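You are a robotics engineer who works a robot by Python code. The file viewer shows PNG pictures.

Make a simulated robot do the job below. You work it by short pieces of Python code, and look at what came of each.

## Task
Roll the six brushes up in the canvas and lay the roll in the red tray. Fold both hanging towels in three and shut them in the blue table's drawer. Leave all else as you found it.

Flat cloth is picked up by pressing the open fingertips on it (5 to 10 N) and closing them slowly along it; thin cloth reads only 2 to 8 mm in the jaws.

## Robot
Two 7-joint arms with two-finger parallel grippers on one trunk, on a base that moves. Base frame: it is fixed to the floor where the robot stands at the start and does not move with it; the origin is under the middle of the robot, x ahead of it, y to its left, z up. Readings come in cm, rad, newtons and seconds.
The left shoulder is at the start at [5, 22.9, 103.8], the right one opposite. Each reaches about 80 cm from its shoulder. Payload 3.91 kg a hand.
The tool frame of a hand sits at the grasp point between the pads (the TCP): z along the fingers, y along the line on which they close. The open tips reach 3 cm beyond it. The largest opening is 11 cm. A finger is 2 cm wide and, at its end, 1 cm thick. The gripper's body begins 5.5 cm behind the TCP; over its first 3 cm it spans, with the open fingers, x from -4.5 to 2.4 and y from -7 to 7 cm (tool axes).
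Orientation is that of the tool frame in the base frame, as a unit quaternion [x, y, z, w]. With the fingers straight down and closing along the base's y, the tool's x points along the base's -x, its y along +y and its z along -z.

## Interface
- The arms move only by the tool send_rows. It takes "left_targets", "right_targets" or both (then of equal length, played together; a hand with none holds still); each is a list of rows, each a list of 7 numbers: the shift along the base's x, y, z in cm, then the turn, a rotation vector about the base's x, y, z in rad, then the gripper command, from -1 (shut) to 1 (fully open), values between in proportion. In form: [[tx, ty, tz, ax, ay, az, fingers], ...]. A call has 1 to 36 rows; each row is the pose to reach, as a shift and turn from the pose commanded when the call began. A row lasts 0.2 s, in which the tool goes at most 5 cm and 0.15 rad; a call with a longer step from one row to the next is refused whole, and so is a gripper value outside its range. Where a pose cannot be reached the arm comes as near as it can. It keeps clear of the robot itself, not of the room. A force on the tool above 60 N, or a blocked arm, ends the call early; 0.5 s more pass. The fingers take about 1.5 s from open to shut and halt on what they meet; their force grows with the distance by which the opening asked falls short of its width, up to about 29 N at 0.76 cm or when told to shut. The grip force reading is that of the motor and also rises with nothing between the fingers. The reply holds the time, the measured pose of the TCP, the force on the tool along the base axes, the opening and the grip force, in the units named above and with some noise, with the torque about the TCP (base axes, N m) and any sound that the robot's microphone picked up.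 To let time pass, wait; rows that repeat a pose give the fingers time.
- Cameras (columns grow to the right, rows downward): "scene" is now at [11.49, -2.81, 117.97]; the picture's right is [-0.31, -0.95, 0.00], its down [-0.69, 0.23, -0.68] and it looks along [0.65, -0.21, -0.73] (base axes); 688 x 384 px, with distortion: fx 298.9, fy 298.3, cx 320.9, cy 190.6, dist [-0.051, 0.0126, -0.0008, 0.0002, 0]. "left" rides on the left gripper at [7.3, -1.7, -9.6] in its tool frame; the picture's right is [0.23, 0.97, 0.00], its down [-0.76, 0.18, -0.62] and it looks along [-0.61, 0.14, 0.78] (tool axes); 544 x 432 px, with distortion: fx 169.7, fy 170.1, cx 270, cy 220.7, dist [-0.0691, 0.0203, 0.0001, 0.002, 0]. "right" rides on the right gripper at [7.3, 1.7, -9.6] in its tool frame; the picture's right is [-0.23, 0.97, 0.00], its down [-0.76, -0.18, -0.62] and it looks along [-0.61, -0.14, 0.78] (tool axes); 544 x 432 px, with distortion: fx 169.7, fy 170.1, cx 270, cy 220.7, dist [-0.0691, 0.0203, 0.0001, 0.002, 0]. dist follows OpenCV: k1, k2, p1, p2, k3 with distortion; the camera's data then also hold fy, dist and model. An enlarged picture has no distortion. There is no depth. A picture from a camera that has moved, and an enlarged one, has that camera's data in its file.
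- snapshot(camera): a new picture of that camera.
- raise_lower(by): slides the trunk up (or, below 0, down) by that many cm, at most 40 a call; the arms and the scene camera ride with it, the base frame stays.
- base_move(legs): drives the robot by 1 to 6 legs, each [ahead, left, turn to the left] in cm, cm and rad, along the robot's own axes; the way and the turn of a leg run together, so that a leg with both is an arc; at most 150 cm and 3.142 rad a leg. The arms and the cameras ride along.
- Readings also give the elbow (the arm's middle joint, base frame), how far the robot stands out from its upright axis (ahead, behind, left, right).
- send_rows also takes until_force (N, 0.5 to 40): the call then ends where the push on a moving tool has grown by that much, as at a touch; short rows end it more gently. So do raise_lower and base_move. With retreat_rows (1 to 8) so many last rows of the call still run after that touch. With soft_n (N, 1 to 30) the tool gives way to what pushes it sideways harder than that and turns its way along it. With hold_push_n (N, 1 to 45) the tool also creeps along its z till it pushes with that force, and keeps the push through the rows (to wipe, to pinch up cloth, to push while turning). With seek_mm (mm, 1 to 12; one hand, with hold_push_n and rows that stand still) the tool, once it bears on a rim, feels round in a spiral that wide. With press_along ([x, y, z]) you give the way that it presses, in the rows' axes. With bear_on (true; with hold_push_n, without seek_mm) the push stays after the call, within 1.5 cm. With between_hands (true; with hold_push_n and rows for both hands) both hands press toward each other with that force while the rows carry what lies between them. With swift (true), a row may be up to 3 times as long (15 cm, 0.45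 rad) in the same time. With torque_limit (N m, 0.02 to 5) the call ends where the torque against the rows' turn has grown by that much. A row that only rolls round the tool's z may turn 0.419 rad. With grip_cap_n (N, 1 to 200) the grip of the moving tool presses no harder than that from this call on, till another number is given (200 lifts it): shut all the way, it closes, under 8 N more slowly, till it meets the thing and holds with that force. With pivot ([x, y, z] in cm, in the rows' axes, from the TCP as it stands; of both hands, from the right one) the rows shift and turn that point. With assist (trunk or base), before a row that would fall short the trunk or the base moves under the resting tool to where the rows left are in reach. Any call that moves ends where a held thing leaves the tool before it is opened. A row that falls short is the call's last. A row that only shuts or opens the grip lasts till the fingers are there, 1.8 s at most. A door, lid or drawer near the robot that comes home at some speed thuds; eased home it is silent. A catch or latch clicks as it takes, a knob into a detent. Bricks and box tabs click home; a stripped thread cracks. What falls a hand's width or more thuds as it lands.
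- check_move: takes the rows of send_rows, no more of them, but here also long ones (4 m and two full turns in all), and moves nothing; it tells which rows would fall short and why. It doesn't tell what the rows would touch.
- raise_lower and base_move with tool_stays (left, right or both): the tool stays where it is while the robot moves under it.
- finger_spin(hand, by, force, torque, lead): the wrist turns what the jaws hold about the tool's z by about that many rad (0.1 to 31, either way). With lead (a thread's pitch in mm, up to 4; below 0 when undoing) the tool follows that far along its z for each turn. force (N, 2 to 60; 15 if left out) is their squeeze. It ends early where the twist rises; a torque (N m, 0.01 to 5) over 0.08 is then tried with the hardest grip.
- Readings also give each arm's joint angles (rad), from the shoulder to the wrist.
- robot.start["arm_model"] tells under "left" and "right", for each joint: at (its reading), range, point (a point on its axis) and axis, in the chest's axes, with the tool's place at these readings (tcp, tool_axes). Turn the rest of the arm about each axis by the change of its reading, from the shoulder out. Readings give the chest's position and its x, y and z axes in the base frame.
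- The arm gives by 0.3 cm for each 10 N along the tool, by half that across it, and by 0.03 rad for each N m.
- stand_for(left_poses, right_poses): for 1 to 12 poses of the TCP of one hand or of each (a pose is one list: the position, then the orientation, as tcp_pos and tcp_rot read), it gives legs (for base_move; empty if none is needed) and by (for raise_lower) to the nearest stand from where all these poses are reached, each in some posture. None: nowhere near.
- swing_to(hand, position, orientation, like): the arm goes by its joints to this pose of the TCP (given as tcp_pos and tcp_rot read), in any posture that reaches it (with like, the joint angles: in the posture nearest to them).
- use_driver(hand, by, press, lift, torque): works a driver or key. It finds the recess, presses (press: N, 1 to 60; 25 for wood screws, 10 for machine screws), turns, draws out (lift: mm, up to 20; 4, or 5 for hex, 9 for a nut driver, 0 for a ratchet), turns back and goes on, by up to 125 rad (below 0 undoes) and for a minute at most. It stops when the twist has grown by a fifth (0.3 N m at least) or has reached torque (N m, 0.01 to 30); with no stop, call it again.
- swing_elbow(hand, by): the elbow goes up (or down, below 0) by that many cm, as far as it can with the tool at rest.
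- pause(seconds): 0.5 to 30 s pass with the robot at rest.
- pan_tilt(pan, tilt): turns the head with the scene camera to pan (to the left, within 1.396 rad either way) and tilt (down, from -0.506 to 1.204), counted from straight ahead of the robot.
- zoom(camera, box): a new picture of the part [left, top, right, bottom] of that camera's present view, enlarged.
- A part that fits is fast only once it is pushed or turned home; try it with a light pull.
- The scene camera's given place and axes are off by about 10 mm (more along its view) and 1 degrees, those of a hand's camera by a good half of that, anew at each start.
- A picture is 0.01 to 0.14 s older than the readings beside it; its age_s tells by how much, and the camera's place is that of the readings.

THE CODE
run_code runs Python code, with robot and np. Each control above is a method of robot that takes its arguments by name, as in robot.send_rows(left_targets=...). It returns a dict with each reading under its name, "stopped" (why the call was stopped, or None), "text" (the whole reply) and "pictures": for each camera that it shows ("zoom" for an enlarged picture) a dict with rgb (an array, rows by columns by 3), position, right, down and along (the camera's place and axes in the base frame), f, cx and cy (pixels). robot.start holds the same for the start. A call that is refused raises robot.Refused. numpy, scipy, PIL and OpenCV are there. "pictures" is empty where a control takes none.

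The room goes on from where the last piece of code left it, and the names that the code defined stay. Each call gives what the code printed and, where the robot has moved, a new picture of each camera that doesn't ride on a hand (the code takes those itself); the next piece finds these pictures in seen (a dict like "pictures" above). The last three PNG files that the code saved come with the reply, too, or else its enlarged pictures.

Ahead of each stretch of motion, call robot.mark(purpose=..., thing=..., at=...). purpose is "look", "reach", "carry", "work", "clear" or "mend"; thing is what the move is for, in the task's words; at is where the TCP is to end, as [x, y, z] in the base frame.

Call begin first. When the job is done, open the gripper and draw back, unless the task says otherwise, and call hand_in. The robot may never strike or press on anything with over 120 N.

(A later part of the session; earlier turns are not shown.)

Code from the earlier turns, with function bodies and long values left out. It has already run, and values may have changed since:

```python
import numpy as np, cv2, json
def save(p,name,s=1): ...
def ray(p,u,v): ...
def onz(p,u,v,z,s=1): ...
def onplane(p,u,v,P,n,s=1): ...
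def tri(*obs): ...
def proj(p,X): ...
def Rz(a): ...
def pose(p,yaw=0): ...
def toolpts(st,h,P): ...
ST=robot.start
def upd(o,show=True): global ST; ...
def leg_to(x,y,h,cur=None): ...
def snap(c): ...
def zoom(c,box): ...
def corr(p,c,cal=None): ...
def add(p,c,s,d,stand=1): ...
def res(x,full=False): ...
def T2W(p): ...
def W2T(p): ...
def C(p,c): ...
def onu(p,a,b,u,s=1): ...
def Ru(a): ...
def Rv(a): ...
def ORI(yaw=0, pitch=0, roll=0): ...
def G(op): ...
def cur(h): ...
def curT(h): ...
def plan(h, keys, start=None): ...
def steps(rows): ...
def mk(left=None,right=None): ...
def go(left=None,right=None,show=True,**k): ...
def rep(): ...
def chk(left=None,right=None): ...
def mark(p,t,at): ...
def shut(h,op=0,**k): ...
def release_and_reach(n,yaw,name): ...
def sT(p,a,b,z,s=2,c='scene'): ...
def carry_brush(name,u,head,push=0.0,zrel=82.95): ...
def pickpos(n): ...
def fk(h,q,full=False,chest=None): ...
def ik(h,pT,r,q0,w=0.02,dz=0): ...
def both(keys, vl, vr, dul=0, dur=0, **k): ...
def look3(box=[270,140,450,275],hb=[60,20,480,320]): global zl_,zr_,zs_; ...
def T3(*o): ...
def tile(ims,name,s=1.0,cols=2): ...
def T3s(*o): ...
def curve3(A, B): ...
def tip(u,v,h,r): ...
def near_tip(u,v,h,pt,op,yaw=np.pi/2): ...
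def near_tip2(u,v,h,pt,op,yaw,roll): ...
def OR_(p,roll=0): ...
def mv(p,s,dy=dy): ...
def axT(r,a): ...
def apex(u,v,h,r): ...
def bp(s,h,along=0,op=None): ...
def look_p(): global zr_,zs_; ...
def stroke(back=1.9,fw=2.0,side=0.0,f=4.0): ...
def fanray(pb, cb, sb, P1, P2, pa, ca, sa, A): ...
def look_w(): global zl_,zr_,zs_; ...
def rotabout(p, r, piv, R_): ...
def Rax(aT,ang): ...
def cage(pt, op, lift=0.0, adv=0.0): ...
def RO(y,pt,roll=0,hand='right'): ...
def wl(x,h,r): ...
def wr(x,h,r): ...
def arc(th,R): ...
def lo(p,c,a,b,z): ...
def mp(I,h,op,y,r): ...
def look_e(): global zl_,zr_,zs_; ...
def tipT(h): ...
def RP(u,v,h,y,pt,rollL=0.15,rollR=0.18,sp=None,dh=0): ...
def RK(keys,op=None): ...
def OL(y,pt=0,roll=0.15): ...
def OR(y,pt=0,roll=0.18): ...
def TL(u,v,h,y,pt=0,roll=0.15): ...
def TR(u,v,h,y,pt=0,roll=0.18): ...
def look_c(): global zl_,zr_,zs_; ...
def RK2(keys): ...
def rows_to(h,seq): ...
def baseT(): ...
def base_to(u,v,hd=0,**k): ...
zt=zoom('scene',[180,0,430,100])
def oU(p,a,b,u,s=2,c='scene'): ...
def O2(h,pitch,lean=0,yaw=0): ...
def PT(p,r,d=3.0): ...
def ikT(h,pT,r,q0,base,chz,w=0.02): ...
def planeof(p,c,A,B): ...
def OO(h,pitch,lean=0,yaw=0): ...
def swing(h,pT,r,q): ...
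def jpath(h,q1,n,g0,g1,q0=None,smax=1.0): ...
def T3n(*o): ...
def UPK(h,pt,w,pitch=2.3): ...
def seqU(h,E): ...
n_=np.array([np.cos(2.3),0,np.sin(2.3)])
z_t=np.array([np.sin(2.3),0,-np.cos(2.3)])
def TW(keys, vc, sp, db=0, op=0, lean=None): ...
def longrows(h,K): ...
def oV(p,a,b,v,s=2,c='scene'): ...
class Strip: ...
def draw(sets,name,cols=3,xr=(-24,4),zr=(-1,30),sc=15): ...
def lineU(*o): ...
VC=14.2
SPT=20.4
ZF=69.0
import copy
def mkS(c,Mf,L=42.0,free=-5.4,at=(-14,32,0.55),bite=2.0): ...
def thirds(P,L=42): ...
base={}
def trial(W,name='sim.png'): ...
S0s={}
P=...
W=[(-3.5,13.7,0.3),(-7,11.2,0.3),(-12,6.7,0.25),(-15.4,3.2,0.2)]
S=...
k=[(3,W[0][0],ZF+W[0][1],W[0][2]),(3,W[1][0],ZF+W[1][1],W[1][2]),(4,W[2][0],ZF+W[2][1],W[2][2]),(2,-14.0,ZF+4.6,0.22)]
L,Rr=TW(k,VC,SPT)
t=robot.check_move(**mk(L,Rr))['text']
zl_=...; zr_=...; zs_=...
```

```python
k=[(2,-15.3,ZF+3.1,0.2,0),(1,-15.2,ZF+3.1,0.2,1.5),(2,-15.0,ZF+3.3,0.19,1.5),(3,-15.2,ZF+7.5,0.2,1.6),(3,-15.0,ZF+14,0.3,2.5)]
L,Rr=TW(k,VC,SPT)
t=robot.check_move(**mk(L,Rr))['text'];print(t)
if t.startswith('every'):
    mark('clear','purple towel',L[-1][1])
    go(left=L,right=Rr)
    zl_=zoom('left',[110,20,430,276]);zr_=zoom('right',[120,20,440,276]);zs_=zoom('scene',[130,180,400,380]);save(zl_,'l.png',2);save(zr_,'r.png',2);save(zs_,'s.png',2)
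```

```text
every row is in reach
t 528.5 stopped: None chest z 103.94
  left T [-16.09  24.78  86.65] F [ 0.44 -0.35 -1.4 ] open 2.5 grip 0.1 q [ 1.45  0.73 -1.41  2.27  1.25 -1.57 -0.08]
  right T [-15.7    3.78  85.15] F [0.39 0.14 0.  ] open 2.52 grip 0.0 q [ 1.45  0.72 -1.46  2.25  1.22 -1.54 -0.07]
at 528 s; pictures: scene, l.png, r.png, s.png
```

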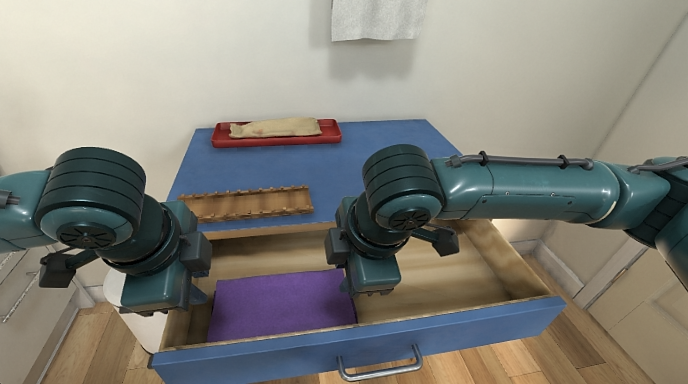

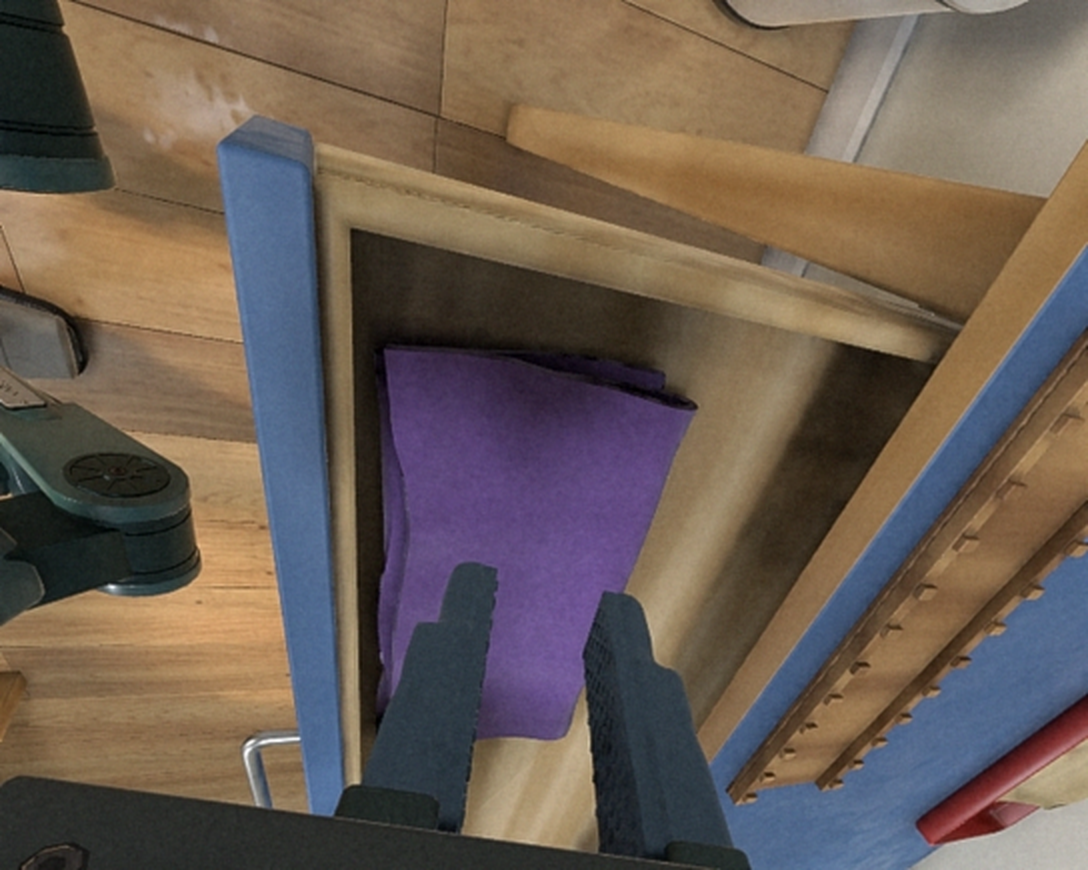

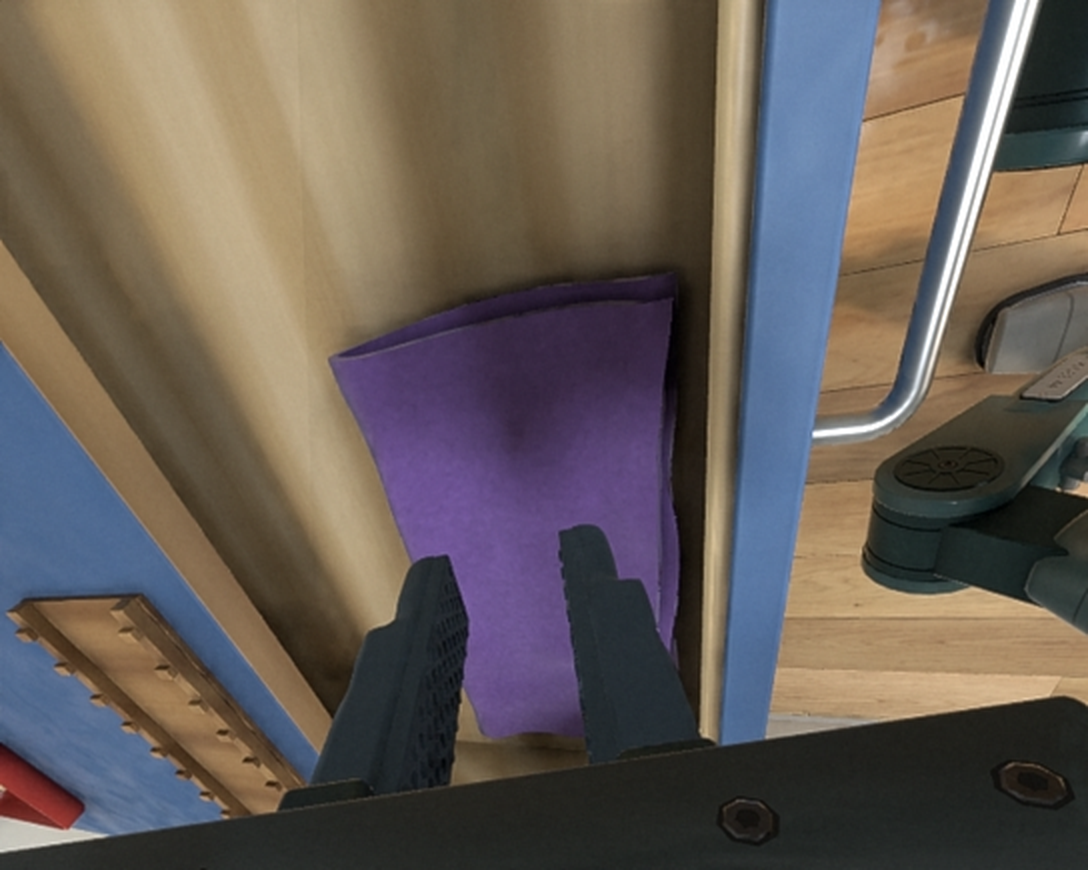

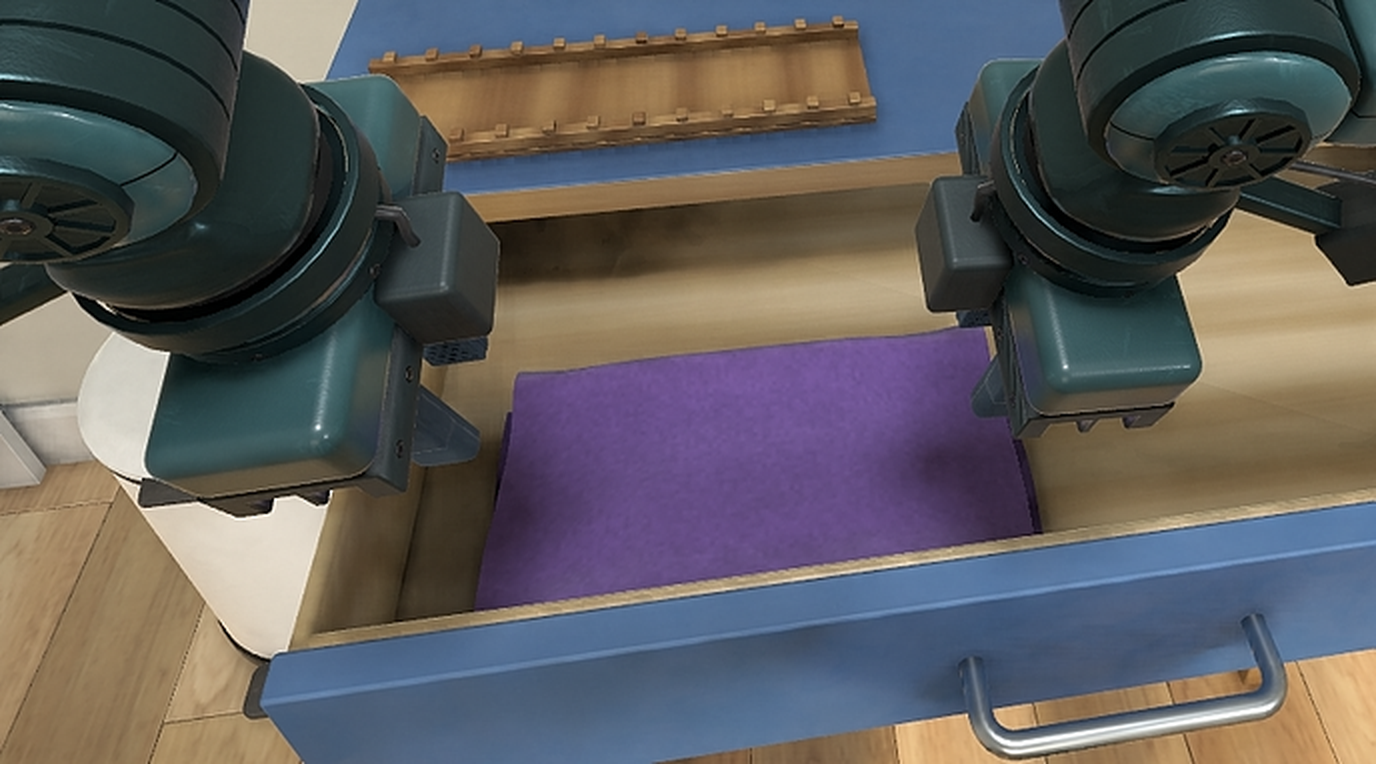

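```python
ps=snap('scene');save(ps,'s.png',2)
print([sT(ps,a,b,0) for a,b in[(1075,508),(1160,605),(1376,748)]])
print(ST['stands out'])
VC=13.8;SPT=20.0;DB=0
k=[(4,-10,95,0.8,4.0),(5,0,104,1.5,4.6),(6,12.5,108,2.25,4.6)]
L,Rr=TW(k,VC,SPT)
chk(left=L,right=Rr)
```

```text
[array([  43.57, -121.28,    0.  ]), array([  13.95, -120.34,    0.  ]), array([ -19.66, -136.91,    0.  ])]
[42.0, 30.0, 48.0, 48.0]
left_targets 15 (np.float64(3.7), np.float64(0.14))
right_targets 15 (np.float64(4.14), np.float64(0.14))
every row is in reach
at 528 s; pictures: scene, s.png
```

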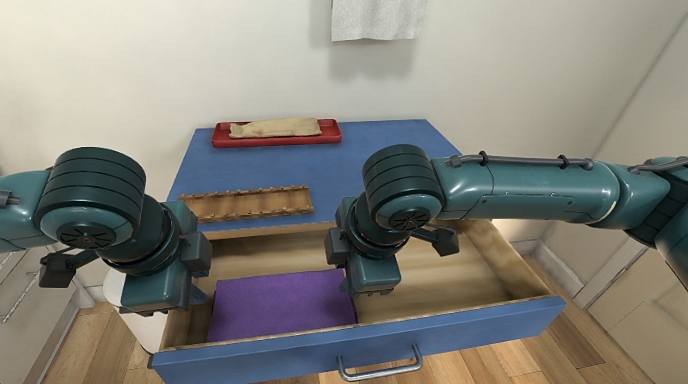

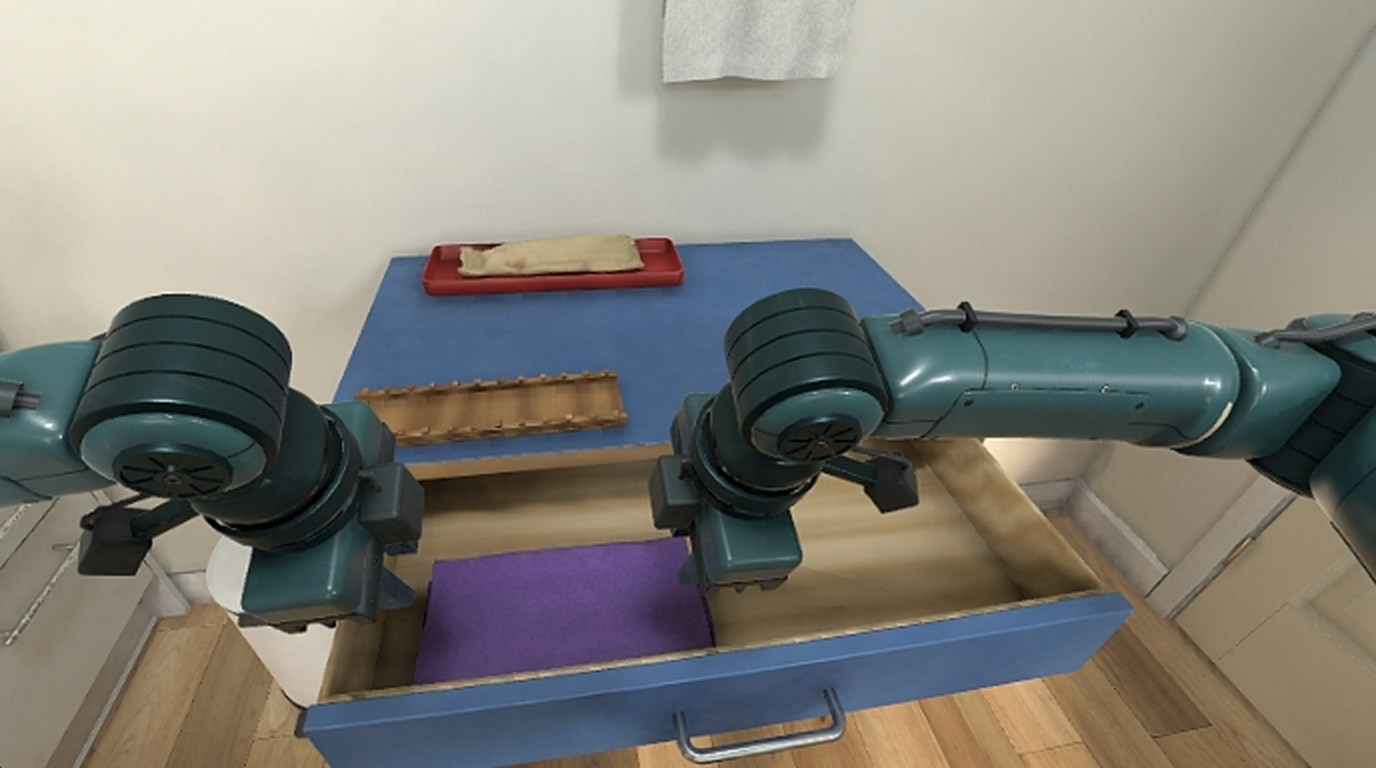

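```python
mark('reach','white towel',L[-1][1]+[13.8,-27.8,0])
go(left=L,right=Rr)
print(W2T(np.array(ST['left_elbow'])),W2T(np.array(ST['right_elbow'])))
pr_a=snap('right');pl_a=snap('left')
ok=min(fk(h,np.array(ST[h+'_joint angles']),full=True)[i][2] for h in('left','right') for i in(3,5))>88
if ok:
    base_to(-40.2,-14.0);rep()
    pl=snap('left');pr=snap('right');save(pl,'l.png',2);save(pr,'r.png',2)
    zs2=zoom('scene',[150,0,400,100]);save(zs2,'s.png',2)
```

```text
t 532.0 stopped: None chest z 103.82
  left T [ 10.27  24.04 106.12] F [-0.43 -0.65 -4.1 ] open 4.63 grip 0.0 q [ 1.43  0.5  -1.67  1.51 -0.97 -1.19  0.52]
  right T [ 10.24   3.52 106.09] F [-0.57  0.64  0.1 ] open 4.56 grip 0.0 q [ 1.43  0.53 -1.68  1.53 -0.98 -1.19  0.52]
[-21.37  50.21  99.6 ] [-21.57 -22.55  99.8 ]
base (array([-40.  , -13.75]), 0.0) None
t 535.0 stopped: None chest z 103.81
  left T [ 24.02  -3.59 106.07] F [-0.55 -0.46 -3.9 ] open 4.63 grip 0.0 q [ 1.43  0.5  -1.67  1.52 -0.96 -1.19  0.51]
  right T [ 23.97 -24.16 106.1 ] F [-0.18  0.68  0.  ] open 4.56 grip 0.1 q [ 1.43  0.53 -1.68  1.53 -0.98 -1.19  0.52]
at 535 s; pictures: scene, l.png, r.png, s.png
```

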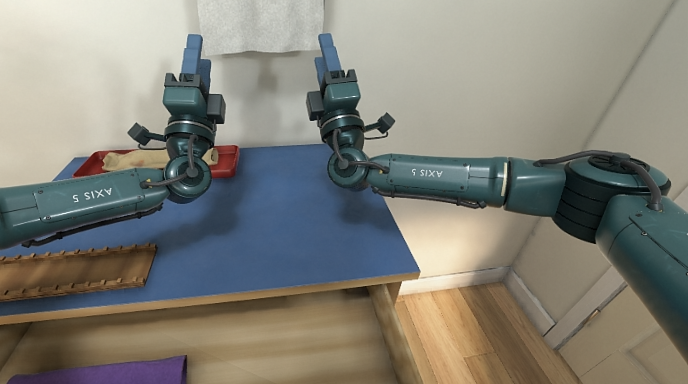

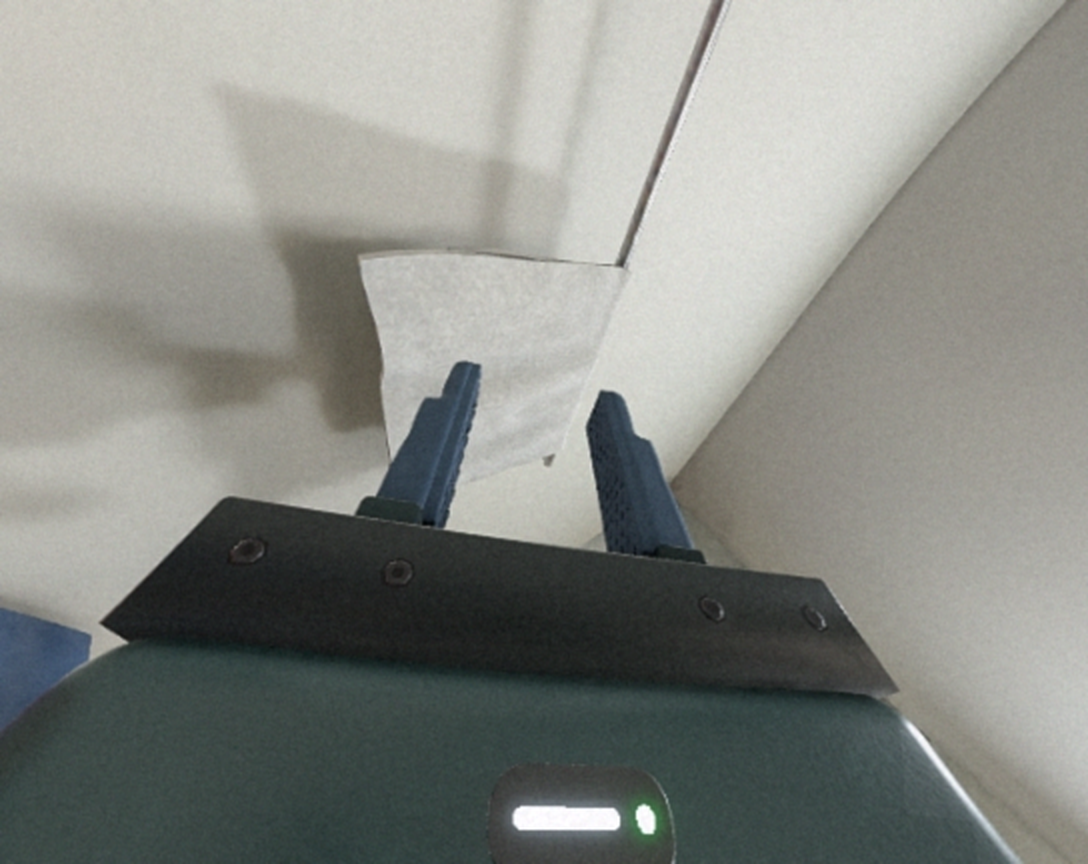

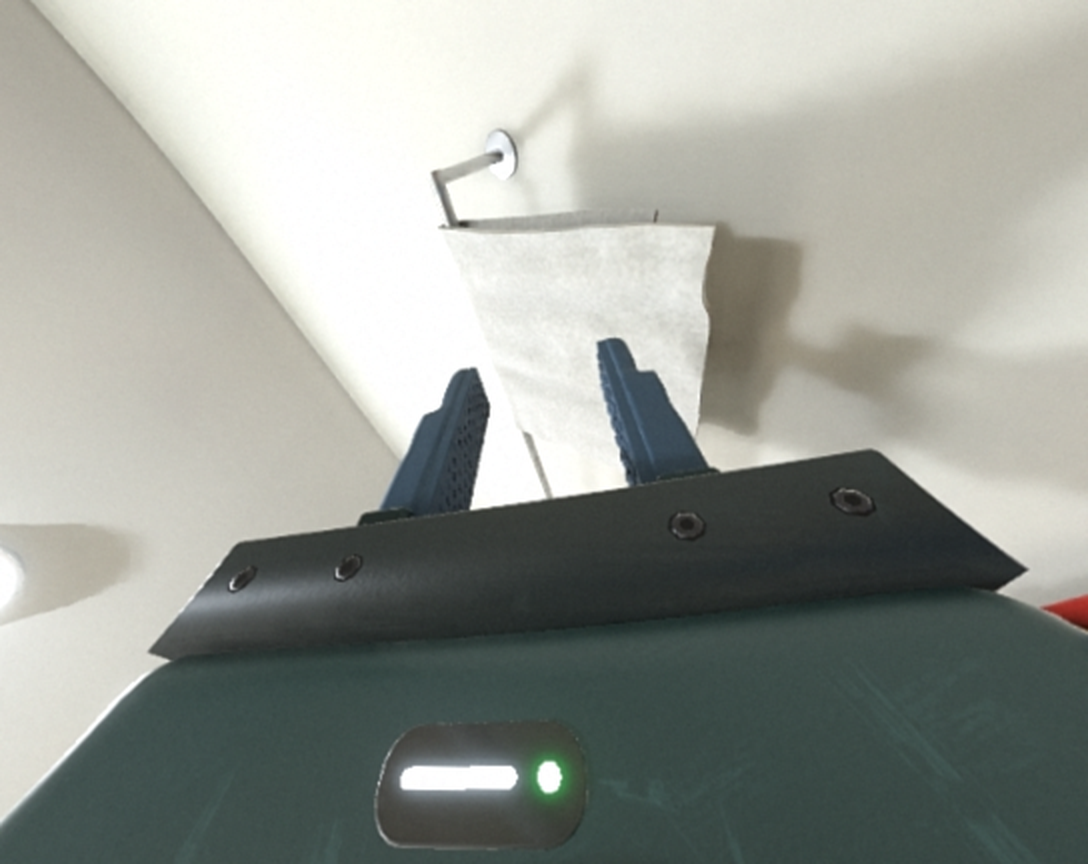

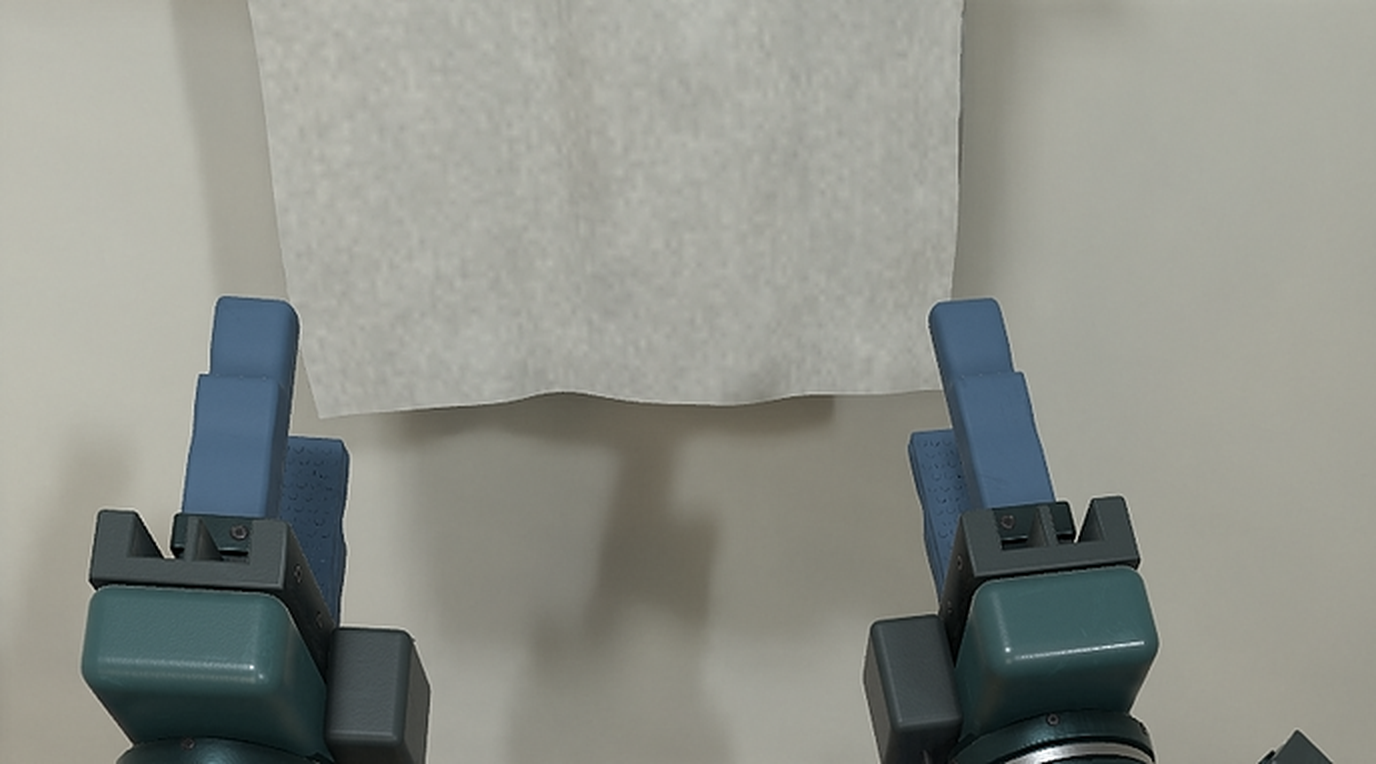

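```python
zl_=zoom('left',[150,90,270,186]);save(zl_,'l.png',2)
zr_=zoom('right',[280,70,400,166]);save(zr_,'r.png',2)
print('L',T3n((pl,'left',359,257),(zs2,'scene',320,418)),T3n((pl,'left',359,257),(zt,'scene',762,497)))
print('R',T3n((pr,'right',714,227),(zt,'scene',1215,472)))
for u in(37,37.5,38): print(u,oU(pl,359,257,u,c='left'),oU(pr,714,227,u,c='right'))
print('back R',[oU(pr,657,210,u,c='right') for u in(38.5,39.5)],'back L',[oU(pl,448,248,u,c='left') for u in(38.5,39.5)])
```

```text
L (array([ 37.07,  -2.42, 104.57]), [0.17, 0.17]) (array([ 37.21,  -2.44, 104.53]), [0.15, 0.15])
R (array([ 37.98, -25.5 , 105.2 ]), [0.09, 0.09])
37 [ 37.    -2.51 104.43] [ 37.   -25.74 104.85]
37.5 [ 37.5   -2.69 104.55] [ 37.5  -25.59 104.99]
38 [ 38.    -2.87 104.68] [ 38.   -25.45 105.13]
back R [array([ 38.5 , -26.2 , 108.32]), array([ 39.5 , -25.95, 108.75])] back L [array([ 38.5 ,  -2.58, 109.82]), array([ 39.5 ,  -2.92, 110.32])]
at 535 s; pictures: l.png, r.png
```

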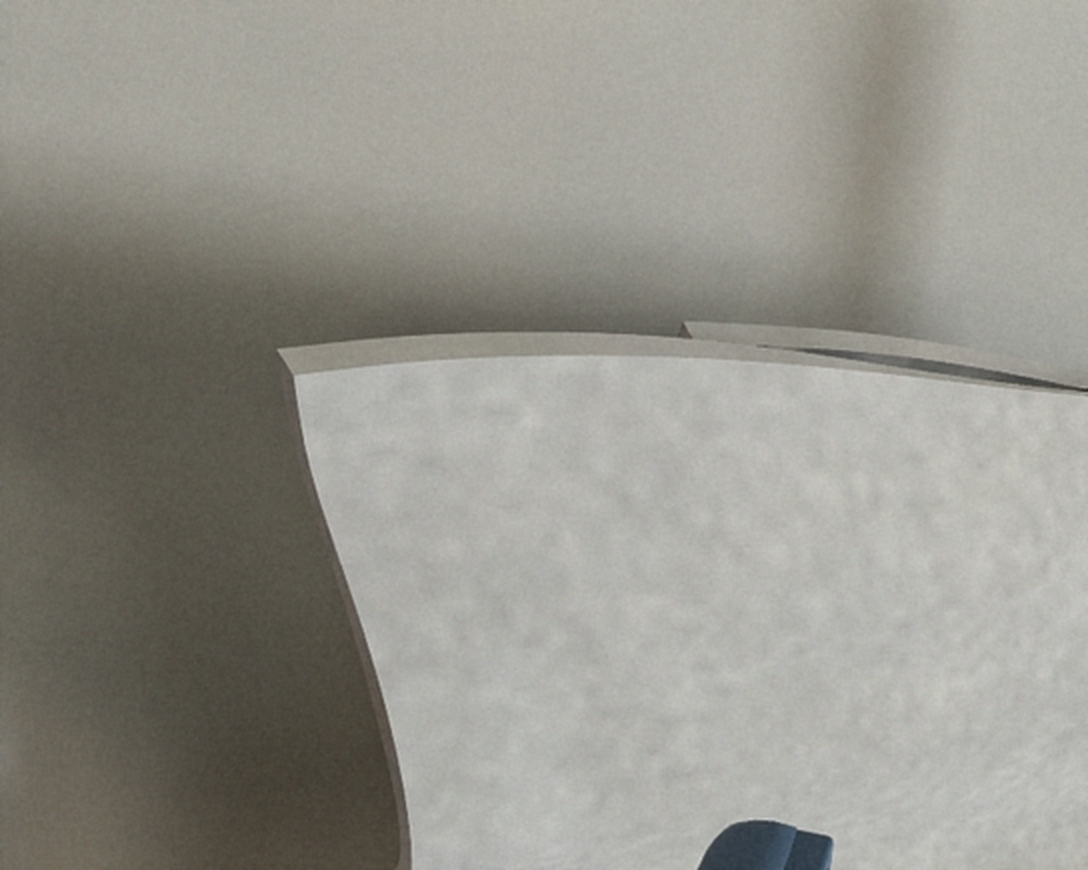

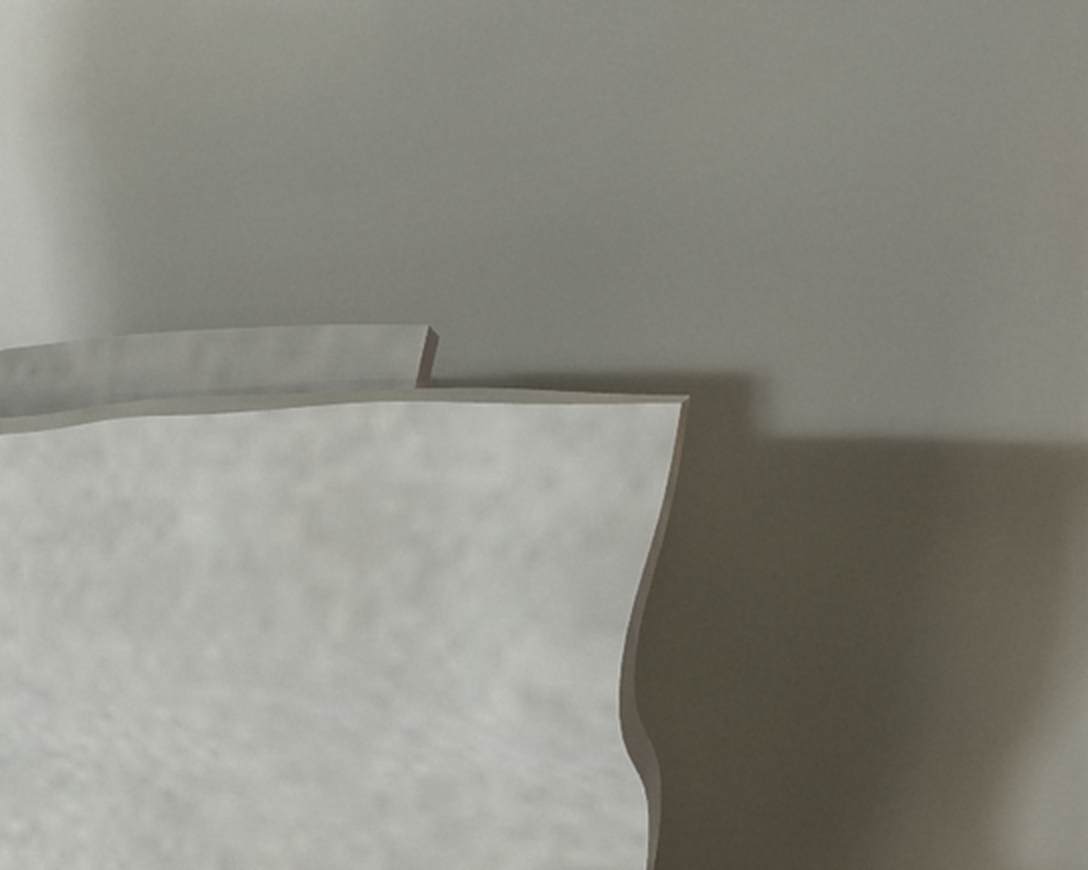

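```python
EL=np.array([37.1,-4.35,104.55]);ER=np.array([37.7,-23.65,105.1])
def seqU(h,E): return [(5,*UPK(h,E+[-4.0,0,2.0],4.6),4.6),(3,*UPK(h,E+[-0.8,0,2.2],4.6),4.6),(2,*UPK(h,E+[0.1,0,2.9],4.6),4.6)]
L,Rr=seqU('left',EL),seqU('right',ER)
t=robot.check_move(**mk(L,Rr))['text'];print(t)
if t.startswith('every'):
    mark('reach','white towel',L[-1][1])
    go(left=L,right=Rr)
    zl2=zoom('left',[180,90,360,234]);save(zl2,'l.png',2)
    zr2=zoom('right',[180,90,360,234]);save(zr2,'r.png',2)
    zs_=zoom('scene',[170,0,370,100]);save(zs_,'s.png',2)
```

```text
every row is in reach
t 537.8 stopped: None chest z 103.82
  left T [ 36.45  -4.14 103.78] F [-0.31 -0.84 -4.3 ] open 4.63 grip 0.0 q [ 1.39  0.04 -1.72  0.48 -1.24 -1.    1.11]
  right T [ 37.09 -24.04 104.24] F [-0.58  0.74  0.2 ] open 4.56 grip 0.1 q [ 1.4   0.03 -1.73  0.42 -1.26 -0.98  1.17]
at 538 s; pictures: scene, l.png, r.png, s.png
```

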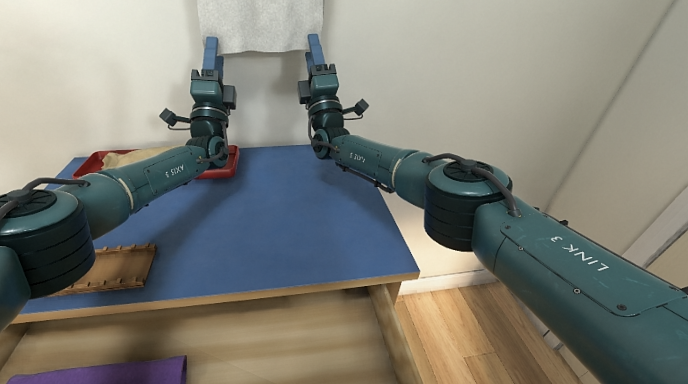

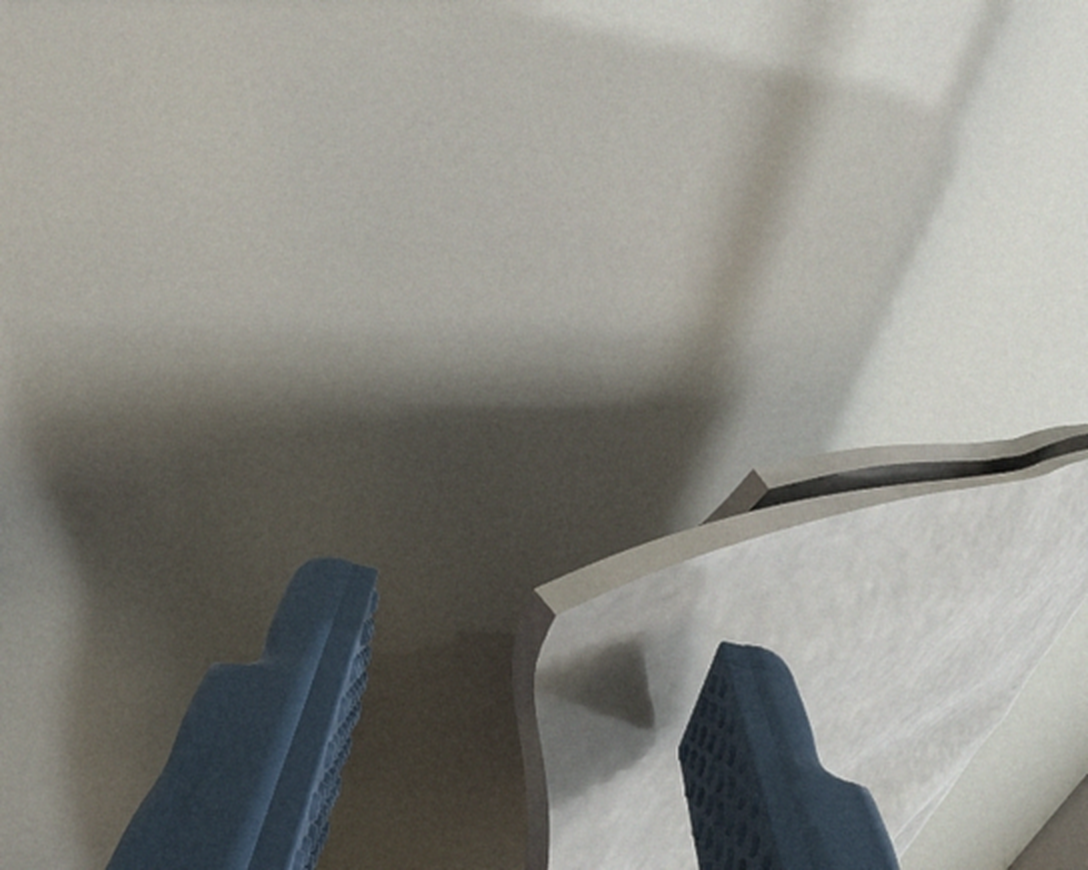

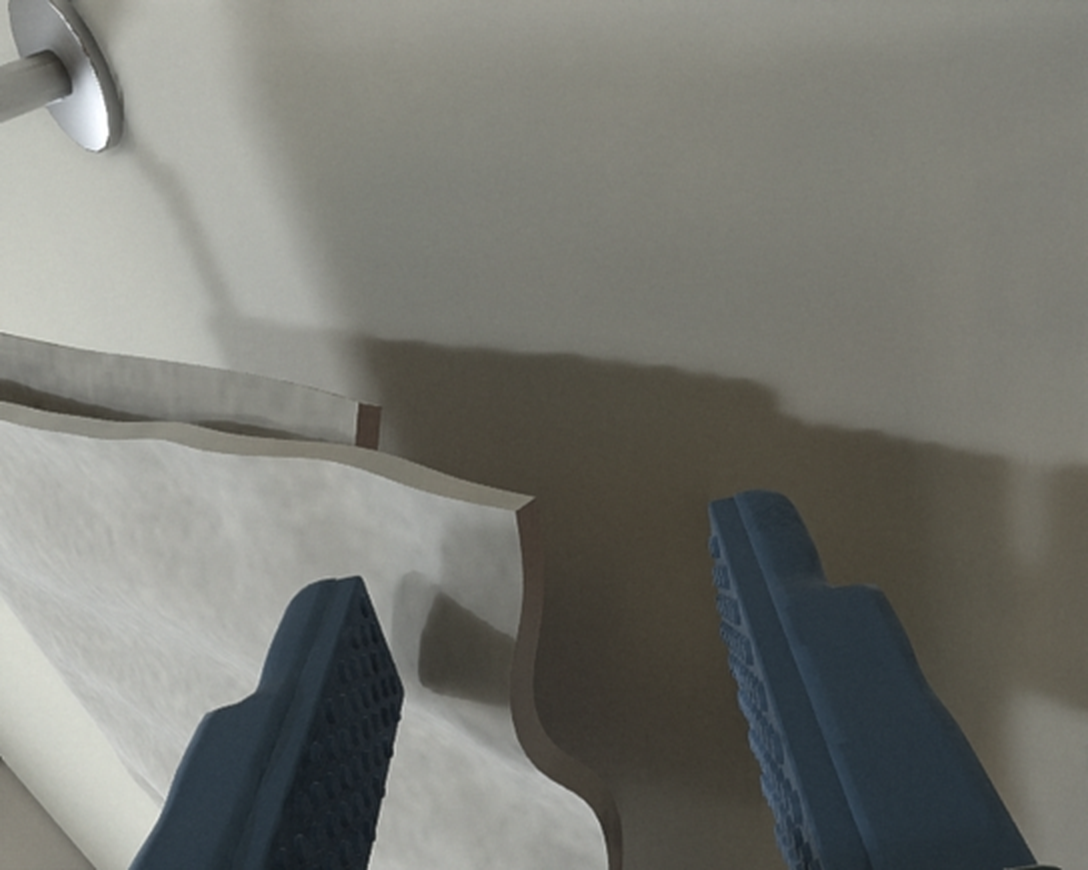

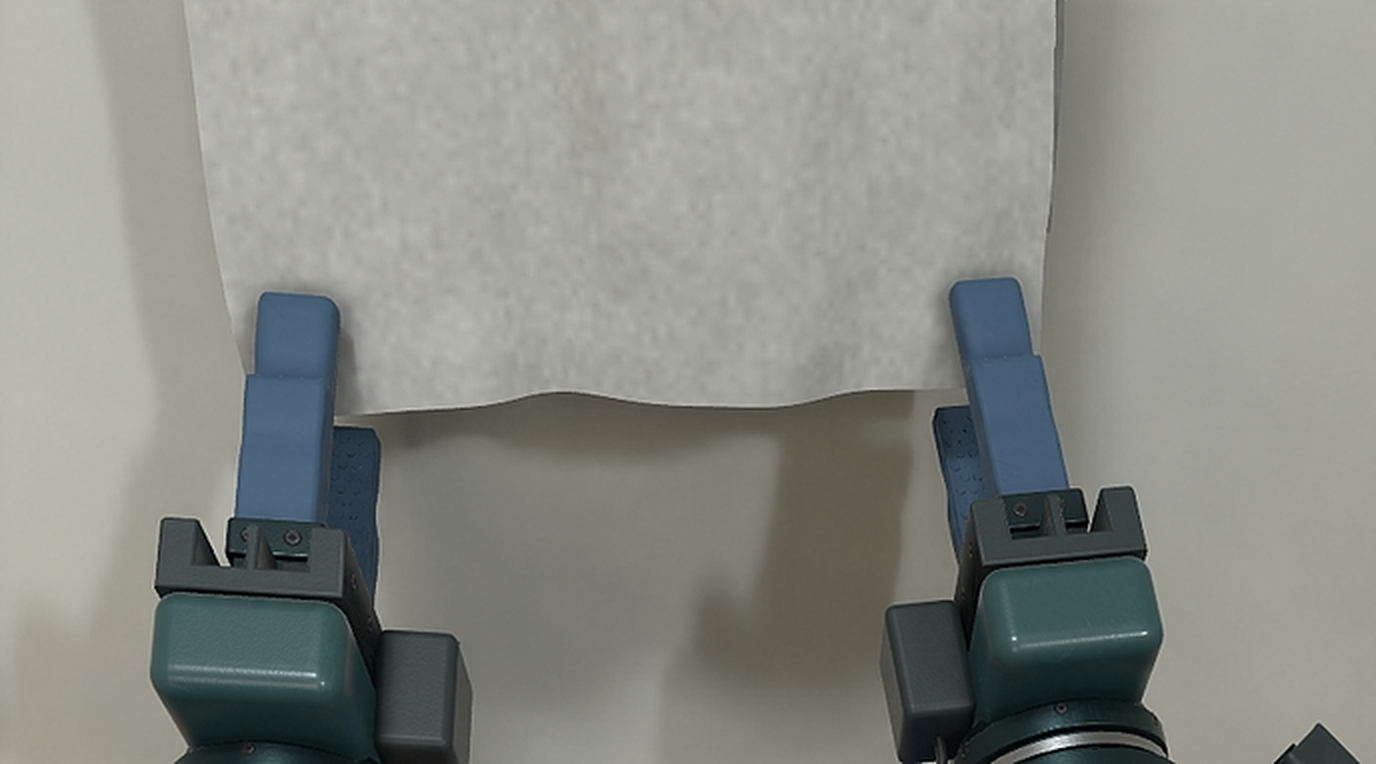

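```python
for h,z_,p_,A,B in(('left',zl2,zl_,(545,602),(286,362)),('right',zr2,zr_,(526,504),(685,400))):
    X,e=T3n((z_,h,*A),(p_,h,*B));p,r=cur(h);print(h,X,e,'tool',r.inv().apply(T2W(X)-p).round(2))
print('back R',T3n((zr2,'right',370,405),(zr_,'right',433,330)),'back L',T3n((zl2,'left',760,478),(zl_,'left',688,328)))
```

```text
left [ 37.87  -2.83 104.66] [0.06, 0.06] tool [ 1.46 -0.29  1.51]
right [ 38.84 -25.33 105.38] [0.15, 0.15] tool [1.49 0.32 1.93]
back R (array([ 39.47, -25.98, 108.73]), [0.03, 0.03]) back L (array([ 39.16,  -2.79, 110.28]), [0.02, 0.02])
at 538 s; pictures: none, as the robot has not moved
```

```python
pl0,pr0=curT('left'),curT('right')
def cl(p0,d,dv): 
    e=np.array([0,dv,0]);return [(2,p0+d*z_t+0.3*n_+e,None,3.8),(4,p0+(d-0.1)*z_t+1.2*n_+e,None,1.4),(1,p0+(d-0.2)*z_t+1.5*n_+e,None,0)]
L,Rr=cl(pl0,0.55,-0.2),cl(pr0,0.75,0.3)
t=robot.check_move(**mk(L,Rr))['text'];print(t)
if t.startswith('every'):
    go(left=L,right=Rr)
    zl_=zoom('left',[200,120,340,232]);save(zl_,'l.png',2)
    zr_=zoom('right',[200,120,340,232]);save(zr_,'r.png',2)
    zs_=zoom('scene',[170,0,370,100]);save(zs_,'s.png',2)
```

```text
every row is in reach
t 539.9 stopped: None chest z 103.82
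  left T [ 35.67  -4.23 105.13] F [-0.33 -0.64 -4.  ] open 0.3 grip 28.9 q [ 1.41  0.11 -1.69  0.64 -1.2  -1.    1.01]
  right T [ 36.45 -23.7  105.77] F [-0.35  0.46  0.1 ] open 0.29 grip 28.9 q [ 1.42  0.1  -1.69  0.58 -1.22 -0.98  1.06]
at 540 s; pictures: scene, l.png, r.png, s.png
```

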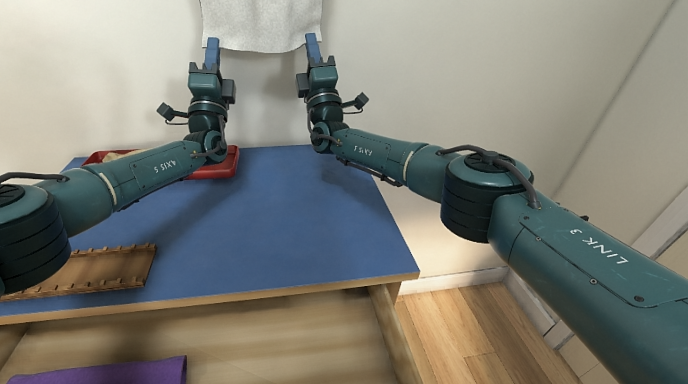

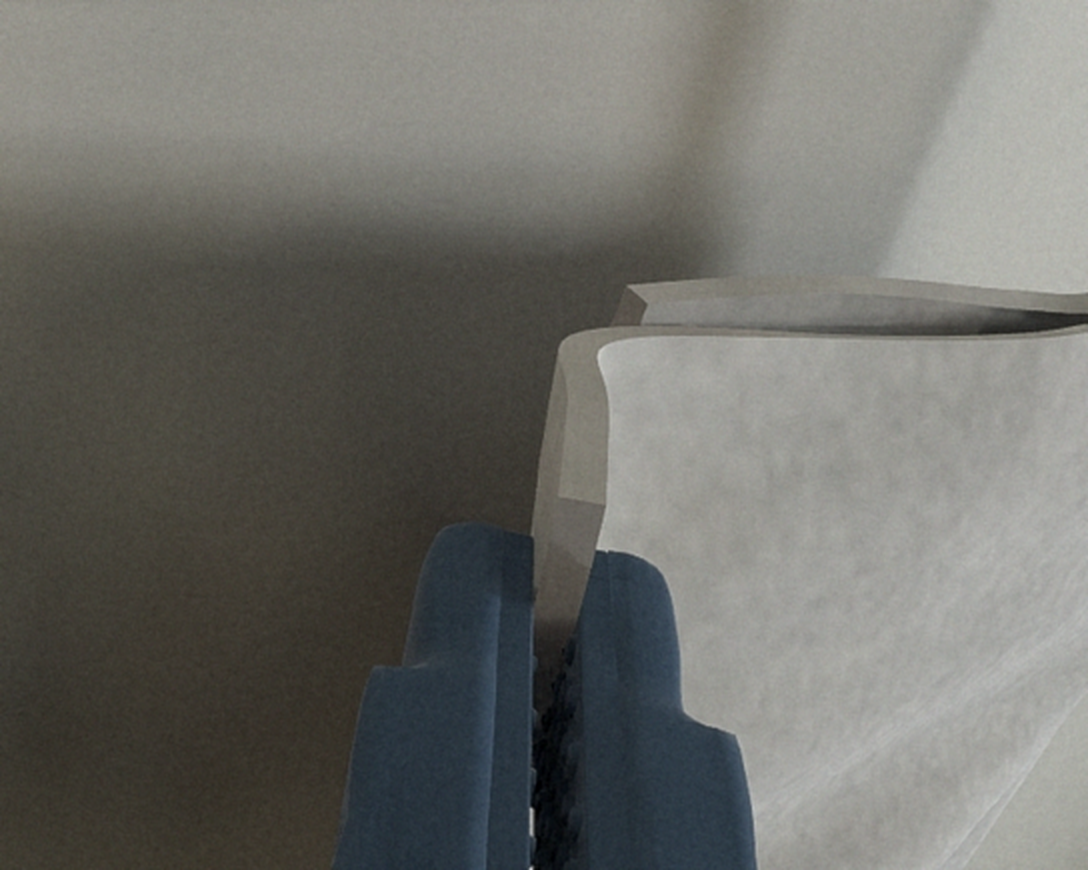

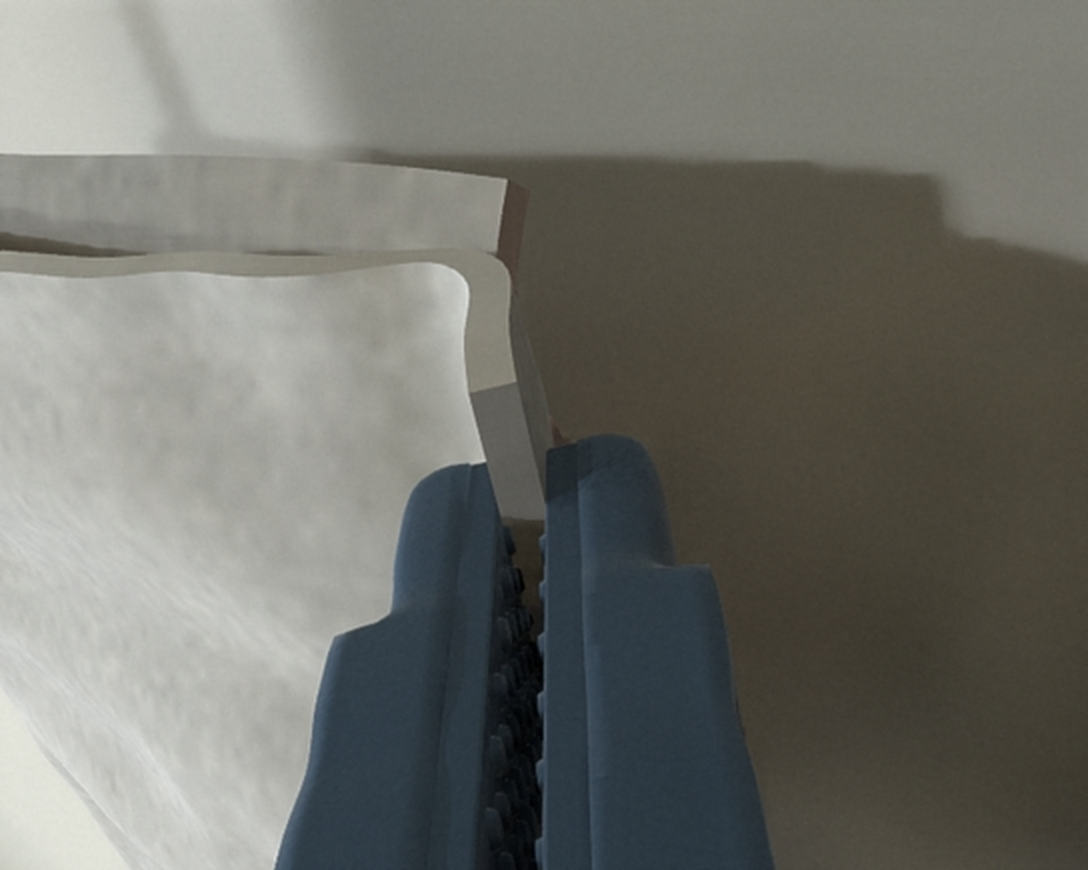

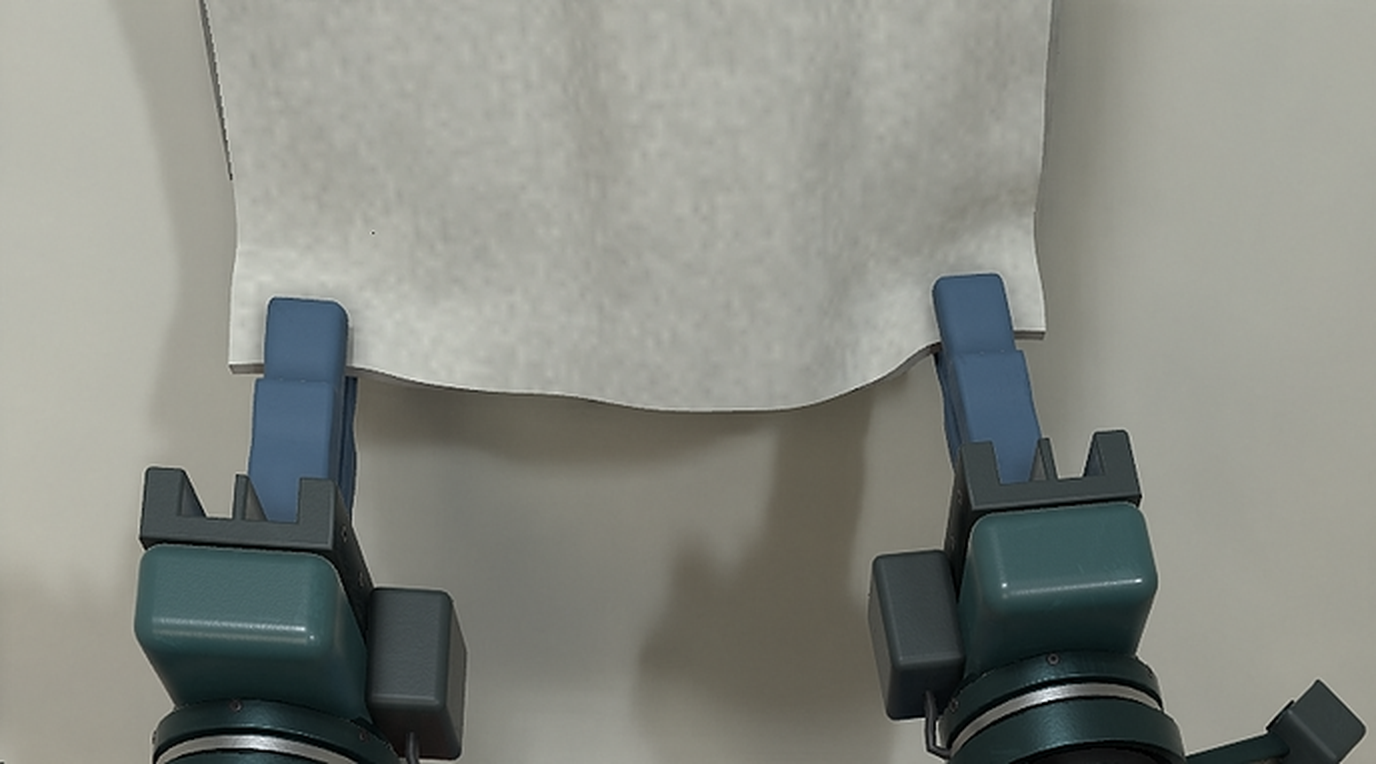

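```python
VC=-14.0;DB=0.2
L=[];Rr=[]
for kk,sp in zip([(4,33.5,108.8,2.25),(4,26,113,2.1),(4,18.5,120,1.92),(4,12,126,1.75)],(19.2,19.6,19.9,20.0)):
    a,b=TW([kk],VC,sp);L+=a;Rr+=b
t=robot.check_move(**mk(L,Rr))['text'];print(t)
if t.startswith('every'):
    mark('carry','white towel',L[-1][1]-[14,0,0])
    go(left=L,right=Rr)
    if min(ST['left_opening'],ST['right_opening'])>0.2:
        base_to(-54,-13.8);rep()
    pl=snap('left');pr=snap('right');save(pl,'l.png',2);save(pr,'r.png',2)
```

```text
every row is in reach
t 543.7 stopped: None chest z 103.86
  left T [  8.97  -3.7  125.4 ] F [-0.28 -0.23 -3.7 ] open 0.29 grip 29.0 q [ 1.96  0.67 -1.33  2.12  0.38 -1.41 -0.23]
  right T [  9.11 -24.26 125.52] F [-0.25  0.48 -0.5 ] open 0.29 grip 28.9 q [ 1.97  0.7  -1.33  2.12  0.4  -1.39 -0.23]
base (array([-54.06, -13.45]), -0.0030000000000000027) None
t 545.5 stopped: None chest z 103.84
  left T [ -4.9   -3.84 125.37] F [-0.57 -0.26 -3.7 ] open 0.3 grip 29.4 q [ 1.96  0.67 -1.33  2.12  0.38 -1.41 -0.23]
  right T [ -4.74 -24.39 125.51] F [-0.48  0.75 -0.4 ] open 0.29 grip 28.8 q [ 1.97  0.7  -1.33  2.12  0.39 -1.39 -0.23]
at 547 s; pictures: scene, l.png, r.png
```

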